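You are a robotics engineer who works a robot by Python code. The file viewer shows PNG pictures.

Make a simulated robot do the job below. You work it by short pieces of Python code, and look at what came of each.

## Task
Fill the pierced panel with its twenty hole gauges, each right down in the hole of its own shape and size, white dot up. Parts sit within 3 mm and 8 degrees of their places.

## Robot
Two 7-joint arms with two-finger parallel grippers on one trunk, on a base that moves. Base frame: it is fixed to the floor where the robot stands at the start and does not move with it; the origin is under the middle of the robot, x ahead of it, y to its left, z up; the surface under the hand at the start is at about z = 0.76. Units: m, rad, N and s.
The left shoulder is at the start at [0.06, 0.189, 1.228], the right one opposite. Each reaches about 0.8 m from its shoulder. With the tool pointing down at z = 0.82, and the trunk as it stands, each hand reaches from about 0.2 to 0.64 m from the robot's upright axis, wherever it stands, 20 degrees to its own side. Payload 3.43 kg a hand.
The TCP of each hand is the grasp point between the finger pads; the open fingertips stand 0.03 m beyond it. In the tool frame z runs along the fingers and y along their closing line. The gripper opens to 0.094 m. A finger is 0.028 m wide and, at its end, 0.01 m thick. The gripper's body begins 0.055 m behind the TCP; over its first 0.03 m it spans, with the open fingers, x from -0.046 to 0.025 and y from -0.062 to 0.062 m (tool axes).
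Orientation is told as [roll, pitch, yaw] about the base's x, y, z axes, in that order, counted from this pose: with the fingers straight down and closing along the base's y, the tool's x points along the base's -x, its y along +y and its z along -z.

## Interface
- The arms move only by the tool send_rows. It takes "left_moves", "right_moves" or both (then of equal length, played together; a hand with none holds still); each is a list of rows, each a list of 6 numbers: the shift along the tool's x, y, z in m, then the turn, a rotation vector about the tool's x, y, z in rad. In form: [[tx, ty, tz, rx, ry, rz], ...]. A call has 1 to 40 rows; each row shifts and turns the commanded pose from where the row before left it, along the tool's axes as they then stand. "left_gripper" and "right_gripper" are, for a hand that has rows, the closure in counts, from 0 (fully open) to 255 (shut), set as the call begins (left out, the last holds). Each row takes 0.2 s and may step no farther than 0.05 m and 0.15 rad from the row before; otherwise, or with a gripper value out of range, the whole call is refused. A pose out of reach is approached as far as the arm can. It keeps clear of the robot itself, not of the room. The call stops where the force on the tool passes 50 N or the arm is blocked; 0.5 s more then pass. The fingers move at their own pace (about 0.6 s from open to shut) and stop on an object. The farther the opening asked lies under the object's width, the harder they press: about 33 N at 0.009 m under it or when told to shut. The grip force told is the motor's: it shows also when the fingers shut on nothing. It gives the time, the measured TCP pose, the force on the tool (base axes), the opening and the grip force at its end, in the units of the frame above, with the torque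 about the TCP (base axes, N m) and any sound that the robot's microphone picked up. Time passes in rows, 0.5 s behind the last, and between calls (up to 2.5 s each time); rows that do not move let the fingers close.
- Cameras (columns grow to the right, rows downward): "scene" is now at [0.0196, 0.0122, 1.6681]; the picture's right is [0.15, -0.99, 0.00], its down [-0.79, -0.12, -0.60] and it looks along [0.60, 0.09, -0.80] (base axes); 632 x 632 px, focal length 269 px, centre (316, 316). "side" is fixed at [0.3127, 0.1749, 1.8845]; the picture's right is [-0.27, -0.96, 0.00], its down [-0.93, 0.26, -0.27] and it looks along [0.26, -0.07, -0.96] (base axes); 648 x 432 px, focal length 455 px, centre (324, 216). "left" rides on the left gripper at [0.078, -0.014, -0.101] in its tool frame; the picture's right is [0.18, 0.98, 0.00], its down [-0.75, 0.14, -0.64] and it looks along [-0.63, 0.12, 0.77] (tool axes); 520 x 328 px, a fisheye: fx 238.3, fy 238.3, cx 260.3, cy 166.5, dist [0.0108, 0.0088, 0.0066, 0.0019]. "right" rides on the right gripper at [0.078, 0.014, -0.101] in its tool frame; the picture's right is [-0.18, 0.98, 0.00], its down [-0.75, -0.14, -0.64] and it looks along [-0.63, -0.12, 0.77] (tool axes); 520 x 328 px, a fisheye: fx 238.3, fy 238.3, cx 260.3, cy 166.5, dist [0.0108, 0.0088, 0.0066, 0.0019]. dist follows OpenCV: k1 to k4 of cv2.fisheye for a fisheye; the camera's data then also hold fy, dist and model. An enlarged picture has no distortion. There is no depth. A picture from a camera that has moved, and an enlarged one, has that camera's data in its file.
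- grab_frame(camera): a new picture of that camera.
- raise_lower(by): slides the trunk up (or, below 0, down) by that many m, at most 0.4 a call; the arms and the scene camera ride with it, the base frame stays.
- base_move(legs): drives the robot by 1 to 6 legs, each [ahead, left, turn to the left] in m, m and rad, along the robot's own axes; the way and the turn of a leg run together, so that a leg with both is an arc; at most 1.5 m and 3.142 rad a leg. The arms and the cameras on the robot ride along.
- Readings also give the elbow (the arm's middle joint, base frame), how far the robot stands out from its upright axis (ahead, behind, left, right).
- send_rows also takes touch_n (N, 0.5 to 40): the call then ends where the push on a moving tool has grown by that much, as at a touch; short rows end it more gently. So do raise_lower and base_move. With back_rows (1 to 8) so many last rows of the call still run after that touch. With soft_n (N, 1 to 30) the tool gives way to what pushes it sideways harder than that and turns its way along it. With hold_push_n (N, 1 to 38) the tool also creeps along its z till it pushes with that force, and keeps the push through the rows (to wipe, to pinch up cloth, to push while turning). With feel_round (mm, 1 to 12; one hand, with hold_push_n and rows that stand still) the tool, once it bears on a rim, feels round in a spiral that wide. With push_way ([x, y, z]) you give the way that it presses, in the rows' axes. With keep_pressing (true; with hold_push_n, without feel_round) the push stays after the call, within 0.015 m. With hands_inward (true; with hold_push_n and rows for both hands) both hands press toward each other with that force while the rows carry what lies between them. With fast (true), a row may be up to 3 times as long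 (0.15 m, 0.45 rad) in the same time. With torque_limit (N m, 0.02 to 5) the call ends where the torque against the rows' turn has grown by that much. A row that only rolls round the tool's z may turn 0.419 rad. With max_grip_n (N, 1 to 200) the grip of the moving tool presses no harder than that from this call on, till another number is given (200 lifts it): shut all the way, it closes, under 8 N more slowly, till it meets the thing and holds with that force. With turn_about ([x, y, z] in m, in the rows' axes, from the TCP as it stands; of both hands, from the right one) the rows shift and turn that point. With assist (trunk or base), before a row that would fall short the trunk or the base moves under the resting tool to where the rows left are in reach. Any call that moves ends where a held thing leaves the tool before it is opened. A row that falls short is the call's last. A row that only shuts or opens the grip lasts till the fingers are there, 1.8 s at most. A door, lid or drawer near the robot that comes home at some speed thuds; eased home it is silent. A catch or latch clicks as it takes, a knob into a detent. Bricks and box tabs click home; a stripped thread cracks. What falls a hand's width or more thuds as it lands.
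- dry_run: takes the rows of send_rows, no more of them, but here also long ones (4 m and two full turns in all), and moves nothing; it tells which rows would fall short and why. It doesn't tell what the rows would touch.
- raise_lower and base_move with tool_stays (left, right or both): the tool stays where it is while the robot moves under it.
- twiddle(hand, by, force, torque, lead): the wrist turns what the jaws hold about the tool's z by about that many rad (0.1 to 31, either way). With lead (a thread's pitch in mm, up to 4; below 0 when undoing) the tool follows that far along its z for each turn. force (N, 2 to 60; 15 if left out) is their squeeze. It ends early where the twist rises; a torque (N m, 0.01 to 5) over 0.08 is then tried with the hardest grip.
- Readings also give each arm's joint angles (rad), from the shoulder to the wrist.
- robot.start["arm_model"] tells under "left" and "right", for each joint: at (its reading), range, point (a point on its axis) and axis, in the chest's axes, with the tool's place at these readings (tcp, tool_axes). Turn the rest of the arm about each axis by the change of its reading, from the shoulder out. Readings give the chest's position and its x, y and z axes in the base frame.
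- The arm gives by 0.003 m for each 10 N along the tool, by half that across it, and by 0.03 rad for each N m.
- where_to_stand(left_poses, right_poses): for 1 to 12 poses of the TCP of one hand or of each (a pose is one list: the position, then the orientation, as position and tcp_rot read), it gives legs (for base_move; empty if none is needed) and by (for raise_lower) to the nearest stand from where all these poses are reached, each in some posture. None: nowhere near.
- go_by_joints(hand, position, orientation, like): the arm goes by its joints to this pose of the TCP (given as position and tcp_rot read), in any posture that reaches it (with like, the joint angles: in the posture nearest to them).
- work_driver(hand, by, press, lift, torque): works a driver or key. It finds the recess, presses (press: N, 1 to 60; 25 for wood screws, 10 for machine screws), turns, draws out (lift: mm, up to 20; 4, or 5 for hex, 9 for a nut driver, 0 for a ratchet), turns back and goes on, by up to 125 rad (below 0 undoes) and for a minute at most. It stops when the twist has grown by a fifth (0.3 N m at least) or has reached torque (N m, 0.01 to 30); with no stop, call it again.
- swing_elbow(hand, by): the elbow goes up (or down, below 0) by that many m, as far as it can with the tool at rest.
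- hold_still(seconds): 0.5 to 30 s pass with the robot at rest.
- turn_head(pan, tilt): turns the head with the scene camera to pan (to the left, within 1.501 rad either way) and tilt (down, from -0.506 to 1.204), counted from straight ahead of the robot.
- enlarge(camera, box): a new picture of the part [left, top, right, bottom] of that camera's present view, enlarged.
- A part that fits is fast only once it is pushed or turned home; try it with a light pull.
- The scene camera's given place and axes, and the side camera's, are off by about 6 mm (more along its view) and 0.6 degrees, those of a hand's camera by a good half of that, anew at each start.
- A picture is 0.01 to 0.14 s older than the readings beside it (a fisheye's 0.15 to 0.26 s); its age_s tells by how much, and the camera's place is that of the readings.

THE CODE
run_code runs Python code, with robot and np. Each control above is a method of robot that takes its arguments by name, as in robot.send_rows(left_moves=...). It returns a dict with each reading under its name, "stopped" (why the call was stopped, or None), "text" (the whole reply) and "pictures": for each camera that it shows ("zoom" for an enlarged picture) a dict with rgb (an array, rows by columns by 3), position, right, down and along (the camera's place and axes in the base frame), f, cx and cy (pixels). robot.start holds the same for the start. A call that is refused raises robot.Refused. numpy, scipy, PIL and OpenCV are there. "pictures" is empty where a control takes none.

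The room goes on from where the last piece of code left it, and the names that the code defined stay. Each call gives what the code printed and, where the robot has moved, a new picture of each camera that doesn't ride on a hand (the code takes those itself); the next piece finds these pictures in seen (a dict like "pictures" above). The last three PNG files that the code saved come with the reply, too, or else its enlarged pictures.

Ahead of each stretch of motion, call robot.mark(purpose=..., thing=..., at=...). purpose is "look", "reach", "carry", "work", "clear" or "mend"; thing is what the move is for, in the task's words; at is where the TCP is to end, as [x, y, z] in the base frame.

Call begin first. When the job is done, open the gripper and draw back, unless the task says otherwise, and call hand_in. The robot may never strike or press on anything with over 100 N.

Request:
begin()

```text
The code runs in /workdir/runs/start0.
clock: 0.0
left_position: [0.3987, 0.2273, 1.0371]
left_tcp_rot: [0.001, 0.003, 0.0]
left_contact_force: [-0.5, -0.3, 0.1]
left_moment: [0.01, 0.0, 0.0]
left_grip_width: 0.0939
left_grip_force: 0.0
left_joint angles: [0.11, 0.37, 0.365, 1.953, 0.0, 0.456, -0.11]
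left_elbow: [0.249, 0.2093, 1.4706]
right_position: [0.4028, -0.0927, 1.0179]
right_tcp_rot: [0.001, 0.002, 0.0]
right_contact_force: [0.2, -0.2, -0.1]
right_moment: [0.01, 0.0, 0.03]
right_grip_width: 0.0942
right_grip_force: 0.1
right_joint angles: [-0.274, 0.471, 0.33, 1.911, 0.0, 0.429, 0.274]
right_elbow: [0.2641, -0.1334, 1.4543]
trunk travel left (down, up): [-0.8, 0.19]
robot x, y, heading: [-0.0001, -0.004, -0.005]
stands out: [0.453, 0.23, 0.289, 0.269]
chest position: [0.0018, 0.0005, 1.2278]
chest axes: [[1.0, 0.0, -0.0016], [0.0, 1.0, -0.0004], [0.0016, 0.0004, 1.0]]
head pan, tilt: [0.148, 0.923]
at 0 s; pictures: scene, side
```

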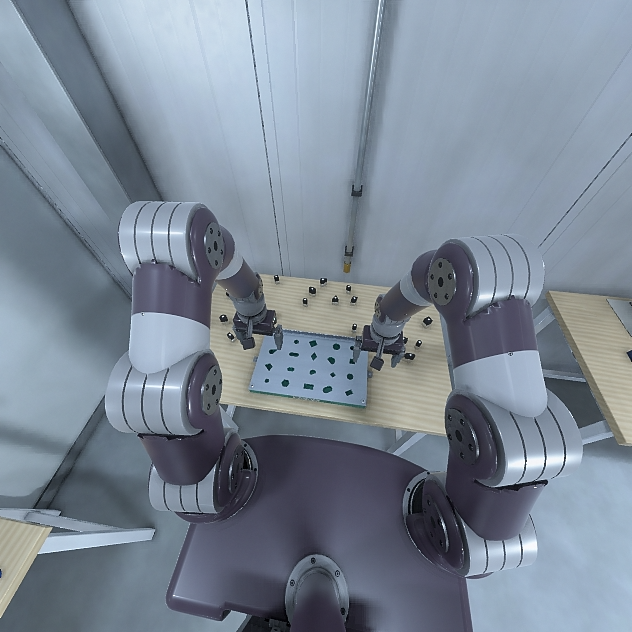

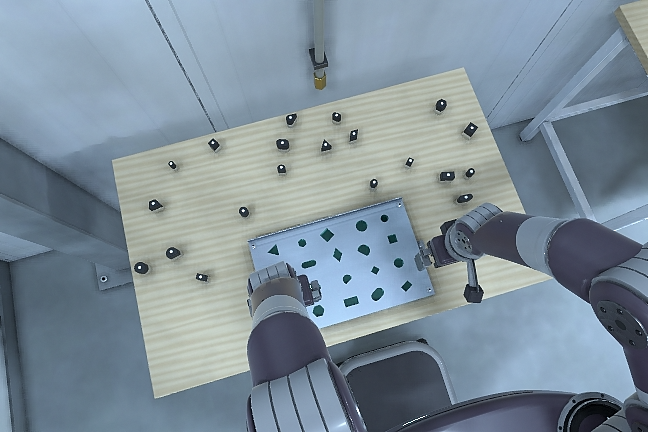

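```python
import numpy as np, cv2
from PIL import Image
print({k:(v if k!='pictures' else list(v)) for k,v in robot.start.items() if k!='text'})
for c in ['scene','side']:
    p=robot.start['pictures'][c]; print(c,{k:v for k,v in p.items() if k!='rgb'})
z=robot.enlarge(camera='side',box=[230,180,450,340])
print(z.keys()); print(z['text'])
p=z['pictures']['zoom']; print({k:v for k,v in p.items() if k!='rgb'}, p['rgb'].shape)
z=robot.enlarge(camera='scene',box=[240,310,380,420])
z=robot.enlarge(camera='side',box=[250,80,490,240])
```

```text
{'stopped': None, 'clock': 0.0, 'left_position': [0.3987, 0.2273, 1.0371], 'left_tcp_rot': [0.001, 0.003, 0.0], 'left_contact_force': [-0.5, -0.3, 0.1], 'left_moment': [0.01, 0.0, 0.0], 'left_grip_width': 0.0939, 'left_grip_force': 0.0, 'left_joint angles': [0.11, 0.37, 0.365, 1.953, 0.0, 0.456, -0.11], 'left_elbow': [0.249, 0.2093, 1.4706], 'right_position': [0.4028, -0.0927, 1.0179], 'right_tcp_rot': [0.001, 0.002, 0.0], 'right_contact_force': [0.2, -0.2, -0.1], 'right_moment': [0.01, 0.0, 0.03], 'right_grip_width': 0.0942, 'right_grip_force': 0.1, 'right_joint angles': [-0.274, 0.471, 0.33, 1.911, 0.0, 0.429, 0.274], 'right_elbow': [0.2641, -0.1334, 1.4543], 'trunk travel left (down, up)': [-0.8, 0.19], 'robot x, y, heading': [-0.0001, -0.004, -0.005], 'stands out': [0.453, 0.23, 0.289, 0.269], 'chest position': [0.0018, 0.0005, 1.2278], 'chest axes': [[1.0, 0.0, -0.0016], [0.0, 1.0, -0.0004], [0.0016, 0.0004, 1.0]], 'head pan, tilt': [0.148, 0.923], 'pictures': ['scene', 'right', 'left', 'side'], 'arm_model': {'left': {'at': [0.11065, 0.36914, 0.3639, 1.9532, 0.00017, 0.45483, -0.11083], 'range': [[-2.25147, 2.25147], [-0.31416, 2.70526], [-0.45379, 1.65806], [0.03491, 2.56563], [-2.86234, 2.86234], [-2.00713, 0.95993], [-3.00197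, 3.00197]], 'point': [[0.0582, 0.1884, -0.0994], [0.058, 0.1883, 0.0006], [0.1147, 0.1946, 0.1487], [0.2457, 0.2091, 0.2437], [0.3146, 0.2168, 0.1814], [0.3953, 0.2258, 0.0163], [0.3954, 0.2258, -0.0537]], 'axis': [[-0.0016, -0.0004, 1.0], [-0.1105, 0.9939, 0.0002], [-0.1105, 0.9939, 0.0002], [-0.1105, 0.9939, 0.0002], [-0.4385, -0.0489, 0.8974], [-0.1105, 0.9939, 0.0002], [-0.0022, -0.0004, 1.0]], 'slides': [False, False, False, False, False, False, False], 'tcp': [0.3957, 0.2259, -0.1887], 'tool_axes': [[-1.0, 0.0, -0.0022], [0.0, 1.0, 0.0004], [0.0022, 0.0004, -1.0]]}, 'right': {'at': [-0.27402, 0.47141, 0.32917, 1.91044, -0.00035, 0.43005, 0.27419], 'range': [[-2.25147, 2.25147], [-0.31416, 2.70526], [-0.45379, 1.65806], [0.03491, 2.56563], [-2.86234, 2.86234], [-2.00713, 0.95993], [-3.00197, 3.00197]], 'point': [[0.0582, -0.1893, -0.0996], [0.058, -0.1893, 0.0004], [0.1272, -0.1699, 0.142], [0.26, -0.1326, 0.2279], [0.3252, -0.1142, 0.1638], [0.3994, -0.0934, -0.0032], [0.3996, -0.0933, -0.0732]], 'axis': [[0.0016, 0.0004, -1.0], [-0.2706, 0.9627, 0.0], [-0.2706, 0.9627, 0.0], [-0.2706, 0.9627, 0.0], [0.4033, 0.1133, -0.908], [-0.2709, 0.9626, -0.0002], [0.0023, 0.0004, -1.0]], 'slides': [False, False, False, False, False, False, False], 'tcp': [0.3999, -0.0933, -0.2082], 'tool_axes': [[-1.0, -0.0001, -0.0023], [-0.0001, 1.0, 0.0004], [0.0023, 0.0004, -1.0]]}}}
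scene {'position': array([0.0196, 0.0122, 1.6681]), 'right': array([ 1.477e-01, -9.890e-01,  2.000e-04]), 'down': array([-0.7896, -0.118 , -0.6022]), 'along': array([ 0.5956,  0.0888, -0.7983]), 'f': 269.0, 'cx': 316.0, 'cy': 316.0, 'age_s': 0.02}
side {'position': array([0.3127, 0.1749, 1.8845]), 'right': array([-0.2713, -0.9625,  0.    ]), 'down': array([-0.928 ,  0.2616, -0.2652]), 'along': array([ 0.2553, -0.0719, -0.9642]), 'f': 455.0, 'cx': 324.0, 'cy': 216.0, 'age_s': 0.042}
dict_keys(['stopped', 'text', '2.70 times; it has an f, cx and cy of its own', 'pictures'])
2.70 times; it has an f, cx and cy of its own
{'position': array([0.3127, 0.1749, 1.8845]), 'right': array([-0.2713, -0.9625,  0.    ]), 'down': array([-0.928 ,  0.2616, -0.2652]), 'along': array([ 0.2553, -0.0719, -0.9642]), 'f': 1228.5, 'cx': 280.8, 'cy': 97.2, 'age_s': 0.042} (432, 648, 3)
at 0 s; pictures: 002_zoom.png, 003_zoom.png, 004_zoom.png
```

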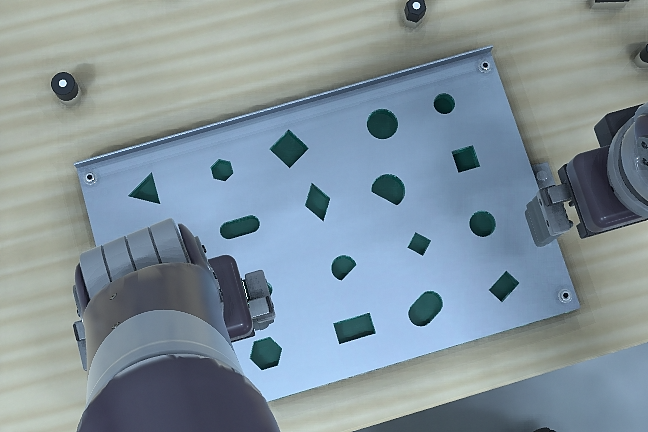

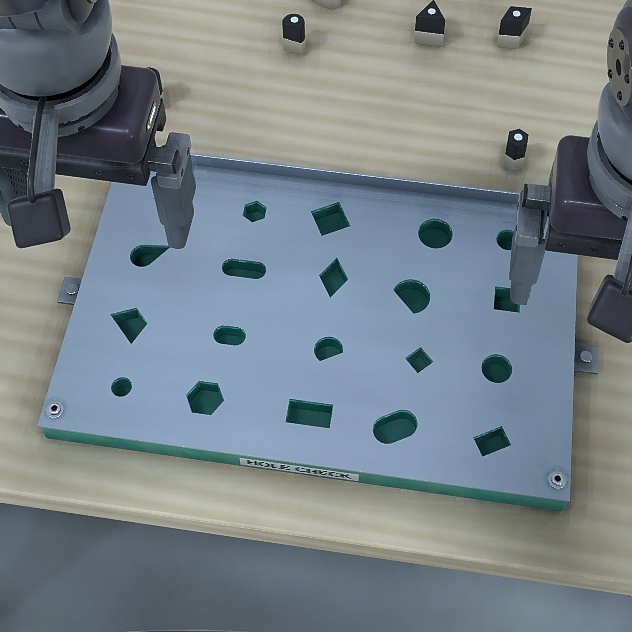

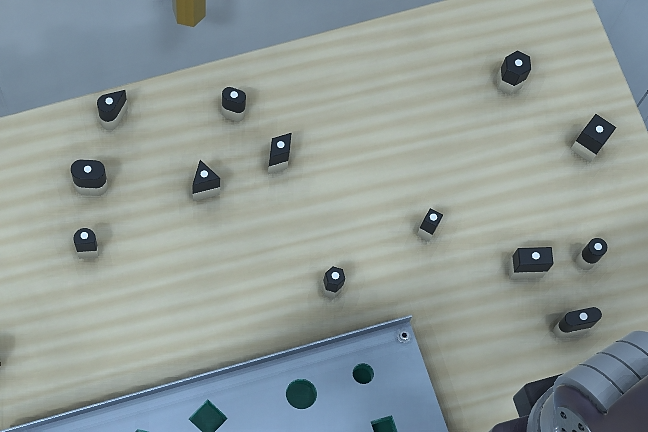

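```python
L=robot.grab_frame(camera='left'); R=robot.grab_frame(camera='right')
print(L['text'])
for n,r in (('left',L),('right',R)):
    p=r['pictures'][n]; print({k:v for k,v in p.items() if k!='rgb'})
    Image.fromarray(p['rgb']).resize((1040,656),Image.BICUBIC).save(f'{n}0.png')
z=robot.enlarge(camera='side',box=[270,105,378,177])
Image.fromarray(z['pictures']['zoom']['rgb']).resize((1296,864),Image.BICUBIC).save('z.png')
```

```text
taken
{'position': array([0.3223, 0.2126, 1.1385]), 'right': array([-0.1857,  0.9826, -0.001 ]), 'down': array([0.7543, 0.1432, 0.6407]), 'along': array([ 0.6297,  0.1182, -0.7677]), 'f': 238.3, 'cx': 260.3, 'cy': 166.5, 'fy': 238.3, 'dist': array([0.0108, 0.0088, 0.0066, 0.0019]), 'model': 'fisheye', 'age_s': 0.24}
{'position': array([ 0.3252, -0.0774,  1.1197]), 'right': array([ 1.834e-01,  9.830e-01, -1.000e-04]), 'down': array([ 0.7541, -0.1406,  0.6415]), 'along': array([ 0.6307, -0.1176, -0.7671]), 'f': 238.3, 'cx': 260.3, 'cy': 166.5, 'fy': 238.3, 'dist': array([0.0108, 0.0088, 0.0066, 0.0019]), 'model': 'fisheye', 'age_s': 0.198}
at 0 s; pictures: left0.png, right0.png, z.png
```

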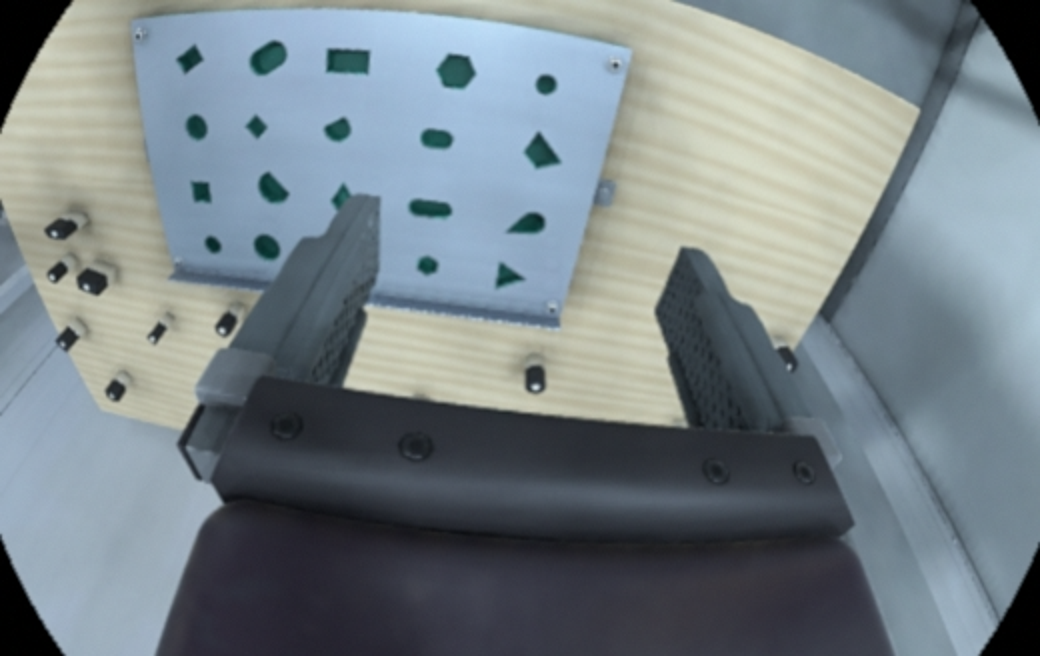

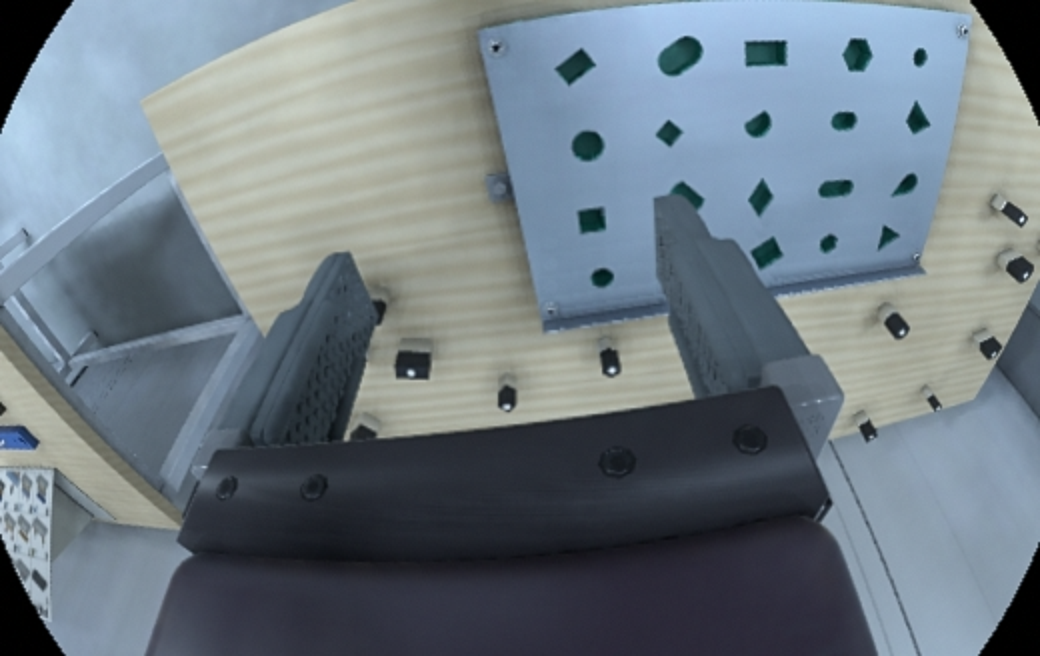

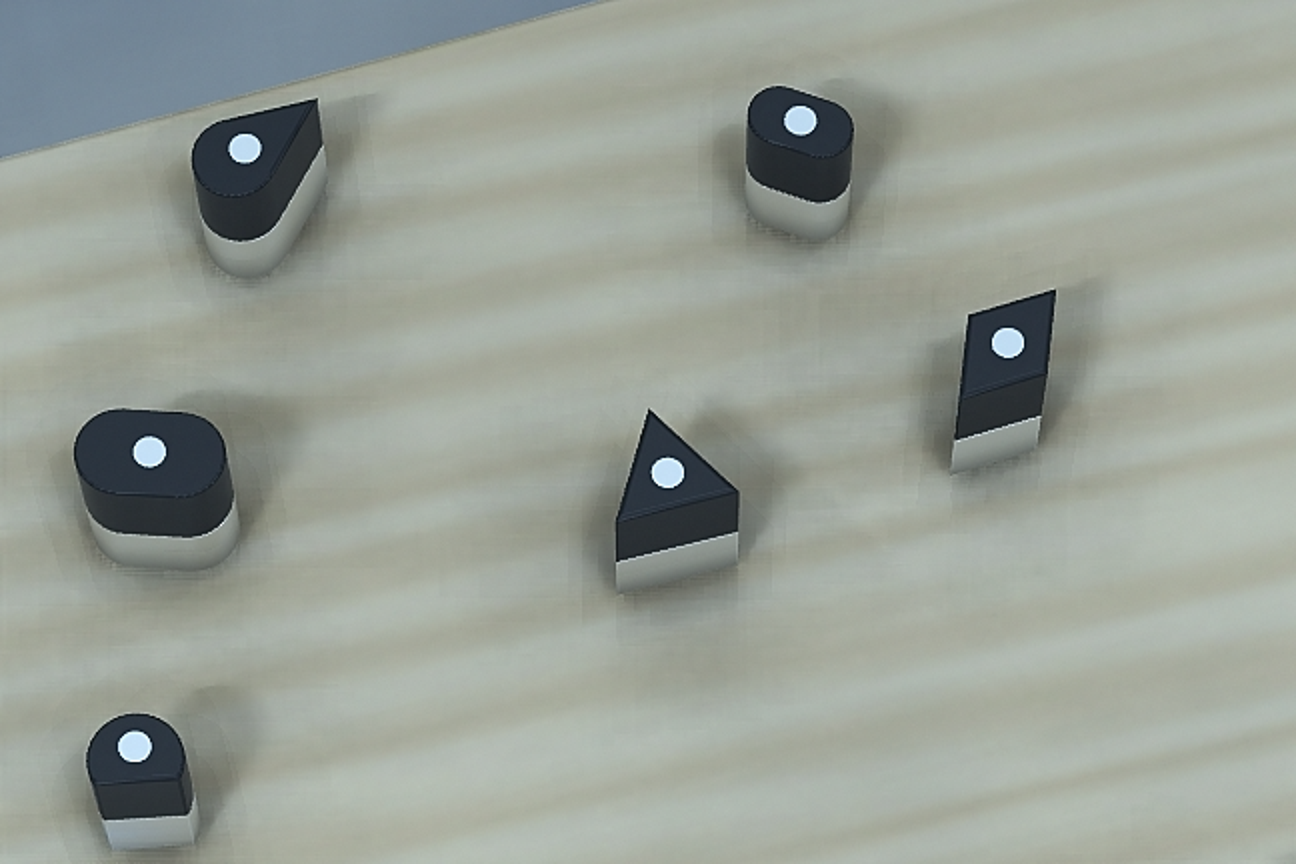

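```python
import time, pickle
def mosaic(cam, x0,y0,nx,ny):
    W,H={'side':(648,432),'scene':(632,632)}[cam]
    f0,cx0,cy0={'side':(455,324,216),'scene':(269,316,316)}[cam]
    w,h=W/6,H/6
    big=np.zeros((ny*H,nx*W,3),np.uint8); meta=None
    for j in range(ny):
        for i in range(nx):
            b=[x0+i*w,y0+j*h,x0+(i+1)*w,y0+(j+1)*h]
            p=robot.enlarge(camera=cam,box=b)['pictures']['zoom']
            if meta is None: meta={k:v for k,v in p.items() if k!='rgb'}
            ex=(p['cx']+i*W-meta['cx'],p['cy']+j*H-meta['cy'],p['f']-meta['f'])
            if max(map(abs,ex))>0.06: print('off',i,j,ex)
            big[j*H:(j+1)*H,i*W:(i+1)*W]=p['rgb']
    meta['rgb']=big
    return meta
t=time.time()
side0=mosaic('side',108,72,4,4)
print(time.time()-t)
scene0=mosaic('scene',190,245,3,2)
print(time.time()-t)
print({k:v for k,v in scene0.items() if k!='rgb'},{k:v for k,v in side0.items() if k!='rgb'})
Image.fromarray(side0['rgb']).save('side0.png'); Image.fromarray(scene0['rgb']).save('scene0.png')
```

```text
14.884111881256104
off 1 0 (-0.10000000000002274, -0.10000000000002274, -1.5)
off 2 0 (-0.6000000000000227, 0.0, 0.0)
off 0 1 (-0.40000000000009095, 0.19999999999998863, -1.5)
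off 1 1 (-0.10000000000002274, 0.19999999999998863, -1.5)
off 2 1 (0.1999999999999318, 0.19999999999998863, -1.5)
21.687078714370728
{'position': array([0.0196, 0.0122, 1.6681]), 'right': array([ 1.477e-01, -9.890e-01,  2.000e-04]), 'down': array([-0.7896, -0.118 , -0.6022]), 'along': array([ 0.5956,  0.0888, -0.7983]), 'f': 1614.5, 'cx': 756.2, 'cy': 426.1, 'age_s': 0.02} {'position': array([0.3127, 0.1749, 1.8845]), 'right': array([-0.2713, -0.9625,  0.    ]), 'down': array([-0.928 ,  0.2616, -0.2652]), 'along': array([ 0.2553, -0.0719, -0.9642]), 'f': 2730.0, 'cx': 1296.0, 'cy': 864.0, 'age_s': 0.042}
at 0 s; pictures: scene0.png
```

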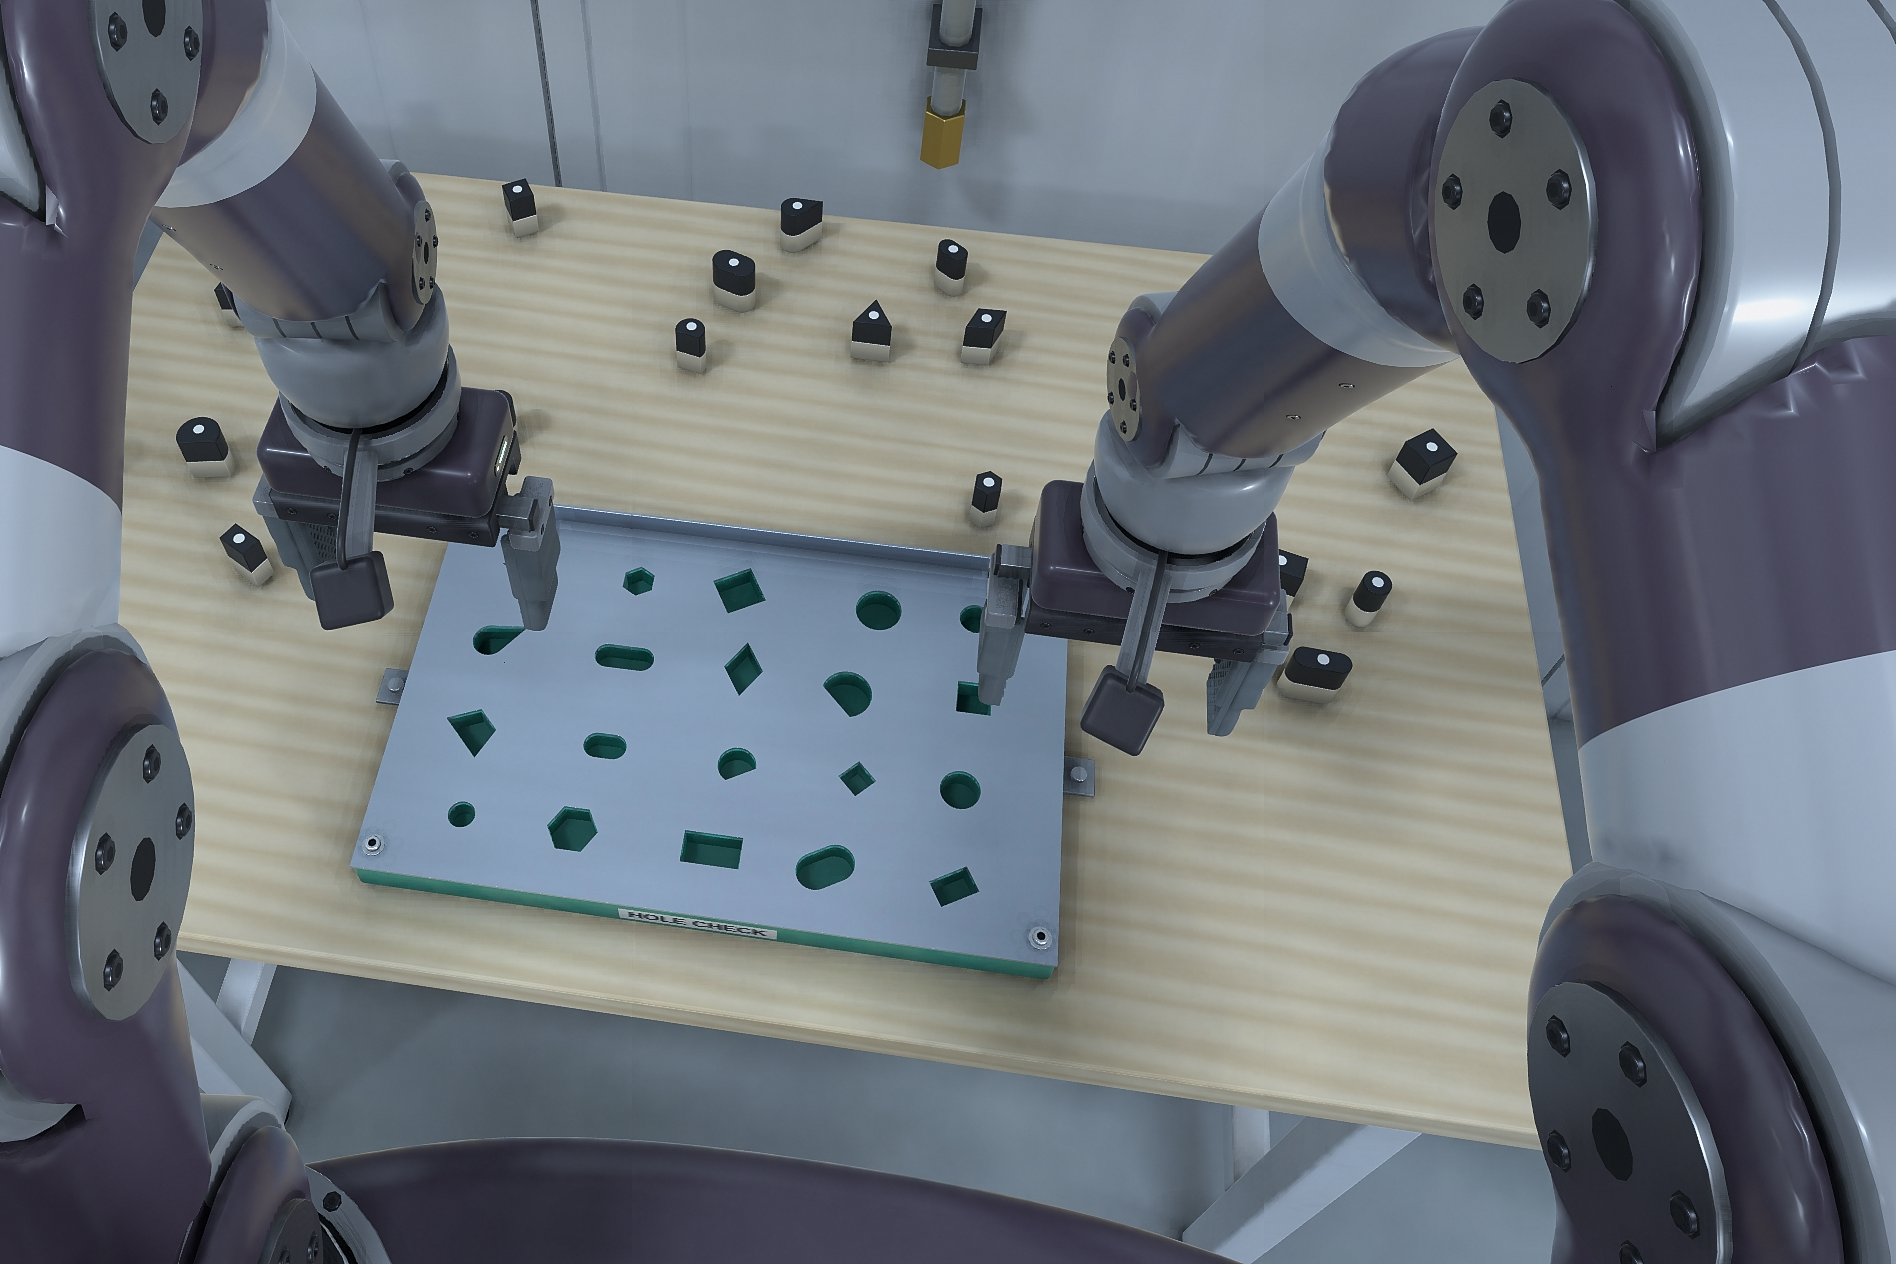

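View /workdir/runs/start0/side0.png

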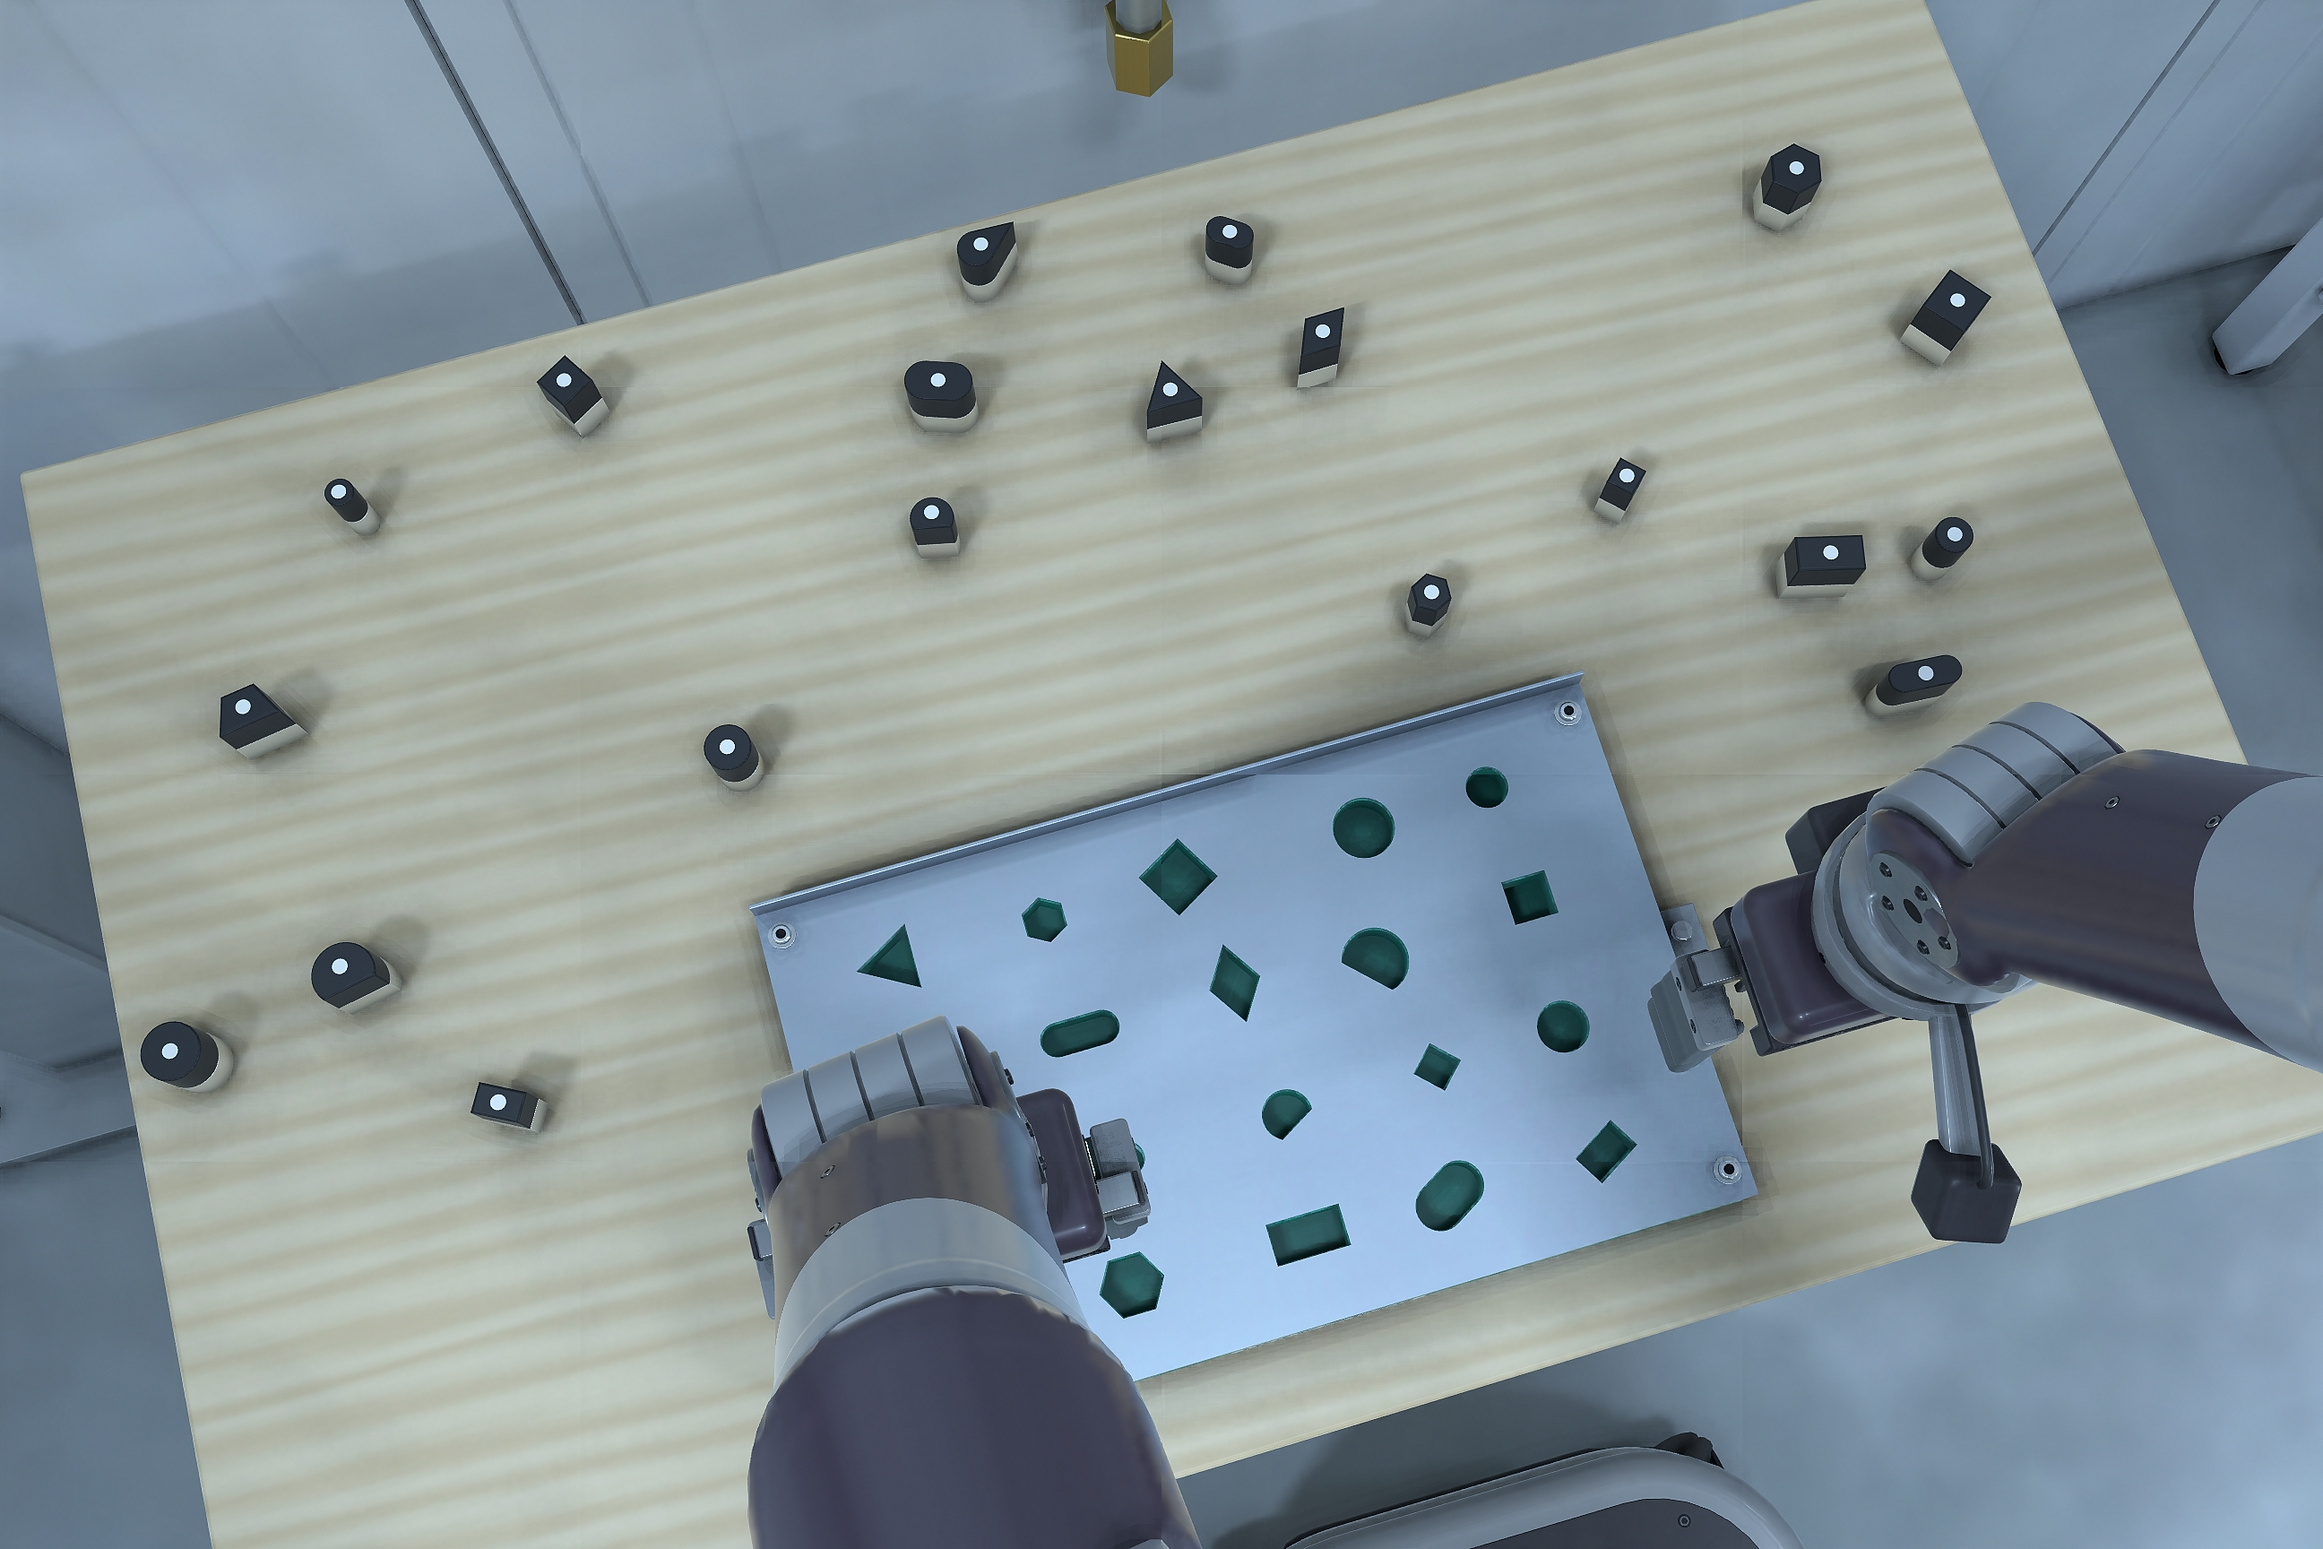

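```python
import os; print(os.getcwd(), os.listdir('.')[:80]); print(os.cpu_count())
for b in ([60,0,330,170],[200,20,286.67,74.67]):
    z=robot.enlarge(camera='left',box=b); p=z['pictures']['zoom']; print(z['text'],{k:v for k,v in p.items() if k!='rgb'},p['rgb'].shape)
```

```text
/workdir/runs/start0 ['now.json', '.link', 'left0.png', '.new', '.mark', 'side0.png', '.shown', 'right0.png', 'z.png', 'scene0.png', 'printed.txt', 'pics']
2
1.27 times; it has an f, cx and cy of its own {'position': array([0.3223, 0.2126, 1.1385]), 'right': array([-0.1857,  0.9826, -0.001 ]), 'down': array([0.7543, 0.1432, 0.6407]), 'along': array([ 0.6297,  0.1182, -0.7677]), 'f': 302.4, 'cx': 411.1, 'cy': 427.9, 'age_s': 0.24} (520, 520, 3)
5.17 times; it has an f, cx and cy of its own {'position': array([0.3223, 0.2126, 1.1385]), 'right': array([-0.1857,  0.9826, -0.001 ]), 'down': array([0.7543, 0.1432, 0.6407]), 'along': array([ 0.6297,  0.1182, -0.7677]), 'f': 1232.0, 'cx': 363.8, 'cy': 951.7, 'age_s': 0.24} (520, 520, 3)
at 0 s; pictures: 030_zoom.png, 031_zoom.png
```

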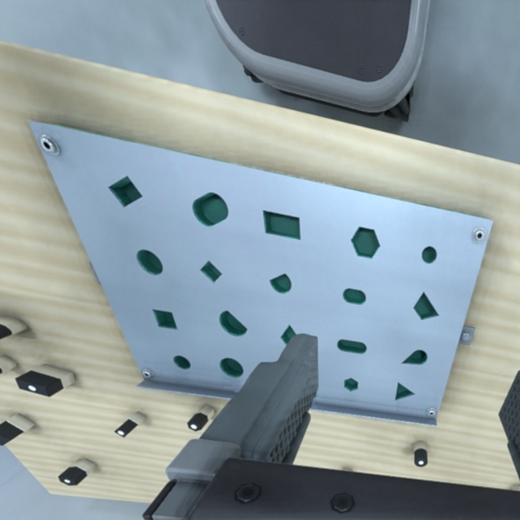

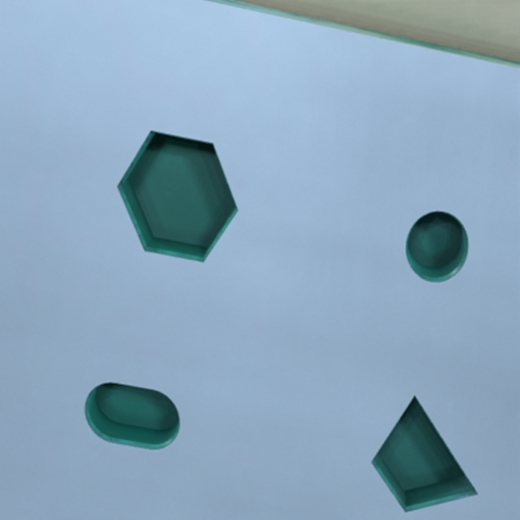

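```python
lib='''
import numpy as np, cv2, time, pickle
from PIL import Image
from scipy.spatial.transform import Rotation as Rot
from scipy.optimize import least_squares
from scipy import ndimage as ndi
def camR(p):
    M=np.array([p['right'],p['down'],p['along']],float).T
    U,_,Vt=np.linalg.svd(M); return U@Vt
def pose(p,d=None):
    R=camR(p); t=np.array(p['position'],float)
    if d is not None:
        t=t+R@d[:3]; R=R@Rot.from_rotvec(d[3:6]).as_matrix()
    return R,t
def proj(p,X,d=None):
    R,t=pose(p,d); Y=(np.asarray(X,float)-t)@R
    if p.get('model')=='fisheye':
        r=np.hypot(Y[...,0],Y[...,1]); th=np.arctan2(r,Y[...,2]); k=p['dist']
        td=th*(1+k[0]*th**2+k[1]*th**4+k[2]*th**6+k[3]*th**8)
        return np.stack([p['cx']+p['f']*td*Y[...,0]/r,p['cy']+p['f']*td*Y[...,1]/r],-1)
    return np.stack([p['cx']+p['f']*Y[...,0]/Y[...,2],p['cy']+p['f']*Y[...,1]/Y[...,2]],-1)
def rays(p,uv,d=None):
    R,t=pose(p,d); uv=np.asarray(uv,float)
    v=np.stack([(uv[...,0]-p['cx'])/p['f'],(uv[...,1]-p['cy'])/p['f'],np.ones(uv.shape[:-1])],-1)
    return t,v@R.T
def onz(p,uv,z,d=None):
    t,v=rays(p,uv,d); s=(z-t[2])/v[...,2]
    return t+v*s[...,None]
def tri(obs):
    A=np.zeros((3,3));b=np.zeros(3)
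    for t,v in obs:
        v=v/np.linalg.norm(v); P=np.eye(3)-np.outer(v,v); A+=P;b+=P@t
    return np.linalg.solve(A,b)
def meta(p): return {k:v for k,v in p.items() if k!='rgb'}
'''
open('lib1.py','w').write(lib); exec(lib)
s=2592/2352
gpx={'roundS':(343,497),'sqM':(571,384),'drop':(993,247),'ovalL':(950,384),'dS':(943,519),'tri':(1185,394),'ovalS':(1245,234),'rhomb':(1339,335),'hexS':(1449,599),'sqS':(1647,481),'hexL':(1819,170),'sqL':(1982,303),'rectL':(1853,559),'roundM':(1979,541),'slot':(1949,681),'trap':(246,715),'roundL':(736,756),'dL':(344,978),'roundXL':(172,1063),'rectS':(504,1115)}
gpx={k:np.array(v)*s for k,v in gpx.items()}
gsc={'sqM':(517,189),'drop':(801,203),'ovalL':(733,262),'dS':(691,326),'tri':(873,315),'ovalS':(953,249),'rhomb':(986,318),'hexS':(989,482),'sqL':(1432,447),'roundM':(1377,582),'slot':(1323,659),'dL':(199,429),'rectS':(239,539)}
for k in gsc: print(k,tri([rays(side0,gpx[k]),rays(scene0,gsc[k])]).round(4))
hsc={'hexS':(639,580),'sqL':(739,590),'roundXL':(878,610),'drop':(495,639),'slot':(624,657),'rhomb':(743,668),'dL':(849,692),'sqM':(974,698),'trap':(472,730),'ovalS':(605,745),'dS':(737,762),'sqS':(857,778),'roundL':(960,790),'roundS':(461,814),'hexL':(572,829),'rectL':(711,849),'ovalL':(825,867),'rectS':(954,886)}
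hsd={'tri':(906,973),'hexS':(1057,931),'sqL':(1193,887),'roundXL':(1381,838),'roundM':(1505,797),'slot':(1093,1046),'rhomb':(1250,994),'dL':(1394,967),'sqM':(1549,908),'dS':(1302,1125),'sqS':(1455,1080),'roundL':(1583,1039),'hexL':(1146,1300),'rectL':(1324,1250),'ovalL':(1468,1210),'rectS':(1626,1165)}
hsd={k:np.array(v)*s for k,v in hsd.items()}
print()
for k in hsd:
    if k in hsc: print(k,tri([rays(side0,hsd[k]),rays(scene0,hsc[k])]).round(4))
```

```text
sqM [0.8682 0.3201 0.7962]
drop [0.8846 0.1064 0.7958]
ovalL [0.8204 0.1462 0.7937]
dS [0.7544 0.1663 0.7941]
tri [0.7858 0.0392 0.7919]
ovalS [ 0.8599 -0.0124  0.7907]
rhomb [ 0.7961 -0.041   0.7904]
hexS [ 0.6537 -0.0521  0.7887]
sqL [ 0.7307 -0.3484  0.7838]
roundM [ 0.6147 -0.3025  0.7851]
slot [ 0.5536 -0.2652  0.7839]
dL [0.6133 0.4779 0.7967]
rectS [0.5344 0.4225 0.7936]

hexS [0.553  0.1658 0.7747]
sqL [0.5562 0.1005 0.7731]
roundXL [0.5554 0.0103 0.7718]
slot [0.4975 0.1642 0.7729]
rhomb [0.5013 0.0893 0.772 ]
dL [0.4961 0.022  0.7687]
sqM [ 0.5033 -0.0549  0.7687]
dS [0.4378 0.0833 0.772 ]
sqS [0.4389 0.0108 0.7704]
roundL [ 0.4412 -0.0509  0.7685]
hexL [0.3822 0.1718 0.7715]
rectL [0.3821 0.0897 0.771 ]
ovalL [0.3817 0.0228 0.7693]
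rectS [ 0.3819 -0.0518  0.7678]
at 0 s; pictures: none, as the robot has not moved
```

```python
lib2='''
FISH=dict(f=238.3,cx=260.3,cy=166.5,dist=np.array([0.0108,0.0088,0.0066,0.0019]),model='fisheye')
def zoom_at(cam,base,X,rad,d=None,minw=None):
    """enlarge around world point X with physical radius rad; base = a picture of that camera at the present pose"""
    X=np.asarray(X,float)
    q=dict(meta(base))
    if cam in('left','right'): q.update(FISH)
    elif cam=='side': q.update(f=455,cx=324,cy=216)
    else: q.update(f=269,cx=316,cy=316)
    uv=proj(q,X,d); dist=np.linalg.norm(X-q['position'])
    if cam in('left','right'):
        h=max(238.3*rad/dist,minw or 25); W,H=520,328; hx=hy=h
    elif cam=='side': hx,hy=54,36; W,H=648,432
    else: hx=hy=632/12; W,H=632,632
    b=[max(0,uv[0]-hx),max(0,uv[1]-hy),min(W,uv[0]+hx),min(H,uv[1]+hy)]
    return robot.enlarge(camera=cam,box=[float(x) for x in b])['pictures']['zoom']
def hole_contour(p,uv,zp,d=None,maxr=0.03):
    rgb=p['rgb'].astype(np.float32); H,W=rgb.shape[:2]
    u,v=int(uv[0]),int(uv[1])
    if not(0<=u<W and 0<=v<H): return None
    sc=p['f']/np.dot(onz(p,uv,zp,d)-p['position'],p['along'])
    r=int(maxr*sc*1.6)+5
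    x0,x1,y0,y1=max(0,u-r),min(W,u+r),max(0,v-r),min(H,v+r)
    c=rgb[y0:y1,x0:x1]; Rr=ndi.gaussian_filter(c[...,0],0.6)
    bg=np.percentile(Rr,70); 
    green=(c[...,1]>1.35*c[...,0]+3)&(Rr<0.55*bg)
    if not green[v-y0,u-x0]: return None
    lo=np.median(Rr[green]); thr=(lo+bg)/2
    lab,n=ndi.label(Rr<thr); m=ndi.binary_fill_holes(lab==lab[v-y0,u-x0])
    if m[0].any() or m[-1].any() or m[:,0].any() or m[:,-1].any(): return None
    if (green&m).sum()<0.7*m.sum(): return None
    ring=ndi.binary_dilation(m,iterations=8)&~ndi.binary_dilation(m,iterations=4)
    bg=np.median(Rr[ring]); 
    if np.percentile(Rr[ring],3)<0.8*bg: return None
    thr=(lo+bg)/2+0.05*(bg-lo)
    k=4; up=cv2.resize(Rr,None,fx=k,fy=k,interpolation=cv2.INTER_LINEAR)
    mu=cv2.resize(ndi.binary_dilation(m,iterations=3).astype(np.uint8),None,fx=k,fy=k,interpolation=cv2.INTER_NEAREST)>0
    mm=ndi.binary_fill_holes((up<thr)&mu)
    cs,_=cv2.findContours(mm.astype(np.uint8),cv2.RETR_EXTERNAL,cv2.CHAIN_APPROX_NONE)
    cc=max(cs,key=len)[:,0,:].astype(float)
    return (cc+0.5)/k+[x0,y0]
def centroid(P):
    x,y=P[:,0],P[:,1]; x0,y0=x.mean(),y.mean(); x=x-x0;y=y-y0
    x1,y1=np.roll(x,-1),np.roll(y,-1); c=x*y1-x1*y; A=c.sum()/2
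    return np.array([x0+((x+x1)*c).sum()/6/A,y0+((y+y1)*c).sum()/6/A]),abs(A)
def dot_px(p,uv,r=14):
    rgb=p['rgb'].astype(np.float32); H,W=rgb.shape[:2]; u,v=int(uv[0]),int(uv[1])
    x0,x1,y0,y1=max(0,u-r),min(W,u+r+1),max(0,v-r),min(H,v+r+1)
    if x1-x0<5 or y1-y0<5: return None
    g=rgb[y0:y1,x0:x1].mean(2); lo=np.percentile(g,5); hi=g.max()
    lab,n=ndi.label(g>lo+0.5*(hi-lo)); best=None
    for i in range(1,n+1):
        m=lab==i
        if m[0].any() or m[-1].any() or m[:,0].any() or m[:,-1].any() or m.sum()<15: continue
        ring=ndi.binary_dilation(m,iterations=4)&~ndi.binary_dilation(m,iterations=2)
        l=np.median(g[ring]); h=np.median(g[ndi.binary_erosion(m)]) if ndi.binary_erosion(m).any() else hi
        if l>0.55*h: continue
        w=np.clip((g-l)/(h-l)*1.4-0.2,0,1)*ndi.binary_dilation(m,iterations=2)
        cy,cx=ndi.center_of_mass(w)
        if best is None or m.sum()>best[2]: best=(cx+0.5+x0,cy+0.5+y0,w.sum())
    return None if best is None else np.array(best)
'''
open('lib2.py','w').write(lib2); exec(lib2)
names=list(gpx)
H0={}
for k in names:
    if k in hsd and k in hsc: H0[k]=tri([rays(side0,hsd[k]),rays(scene0,hsc[k])])
    elif k in hsd: H0[k]=onz(side0,hsd[k],0.775 if k=='tri' else 0.770)
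    else: H0[k]=onz(scene0,hsc[k],0.774)
L0=L['pictures']['left']; R0=R['pictures']['right']
hobs=[]  # (cam, viewid, name, picmeta, contour)
zl={}
t=time.time()
for cam,base in (('left',L0),('right',R0)):
    for k in names:
        p=zoom_at(cam,base,H0[k],0.045,minw=30); zl[cam,k]=p
        c=hole_contour(p,proj(p,H0[k]),0.772)
        if c is not None: hobs.append((cam,cam+'0',k,meta(p),c))
        else: print('miss',cam,k)
for k in names:
    X=H0[k]
    for cam in('side','scene'):
        if (cam=='side' and k not in hsd) or (cam=='scene' and k not in hsc): continue
        p=side0 if cam=='side' else zoom_at('scene',scene0,X,0)
        c=hole_contour(p,proj(p,X),0.772)
        if c is not None: hobs.append((cam,cam+'0',k,meta(p),c))
        else: print('miss',cam,k)
print(time.time()-t,len(hobs))
Image.fromarray(np.vstack([np.hstack([cv2.resize(zl[c,k]['rgb'],(260,260)) for k in names[i:i+5]]) for c in('left',) for i in range(0,20,5)])).save('a.png')
```

```text
miss left tri
miss left rhomb
miss left sqL
miss left roundM
miss right tri
miss right rhomb
miss right dL
miss right roundXL
miss scene sqM
miss scene drop
107.74183440208435 64
at 0 s; pictures: a.png
```

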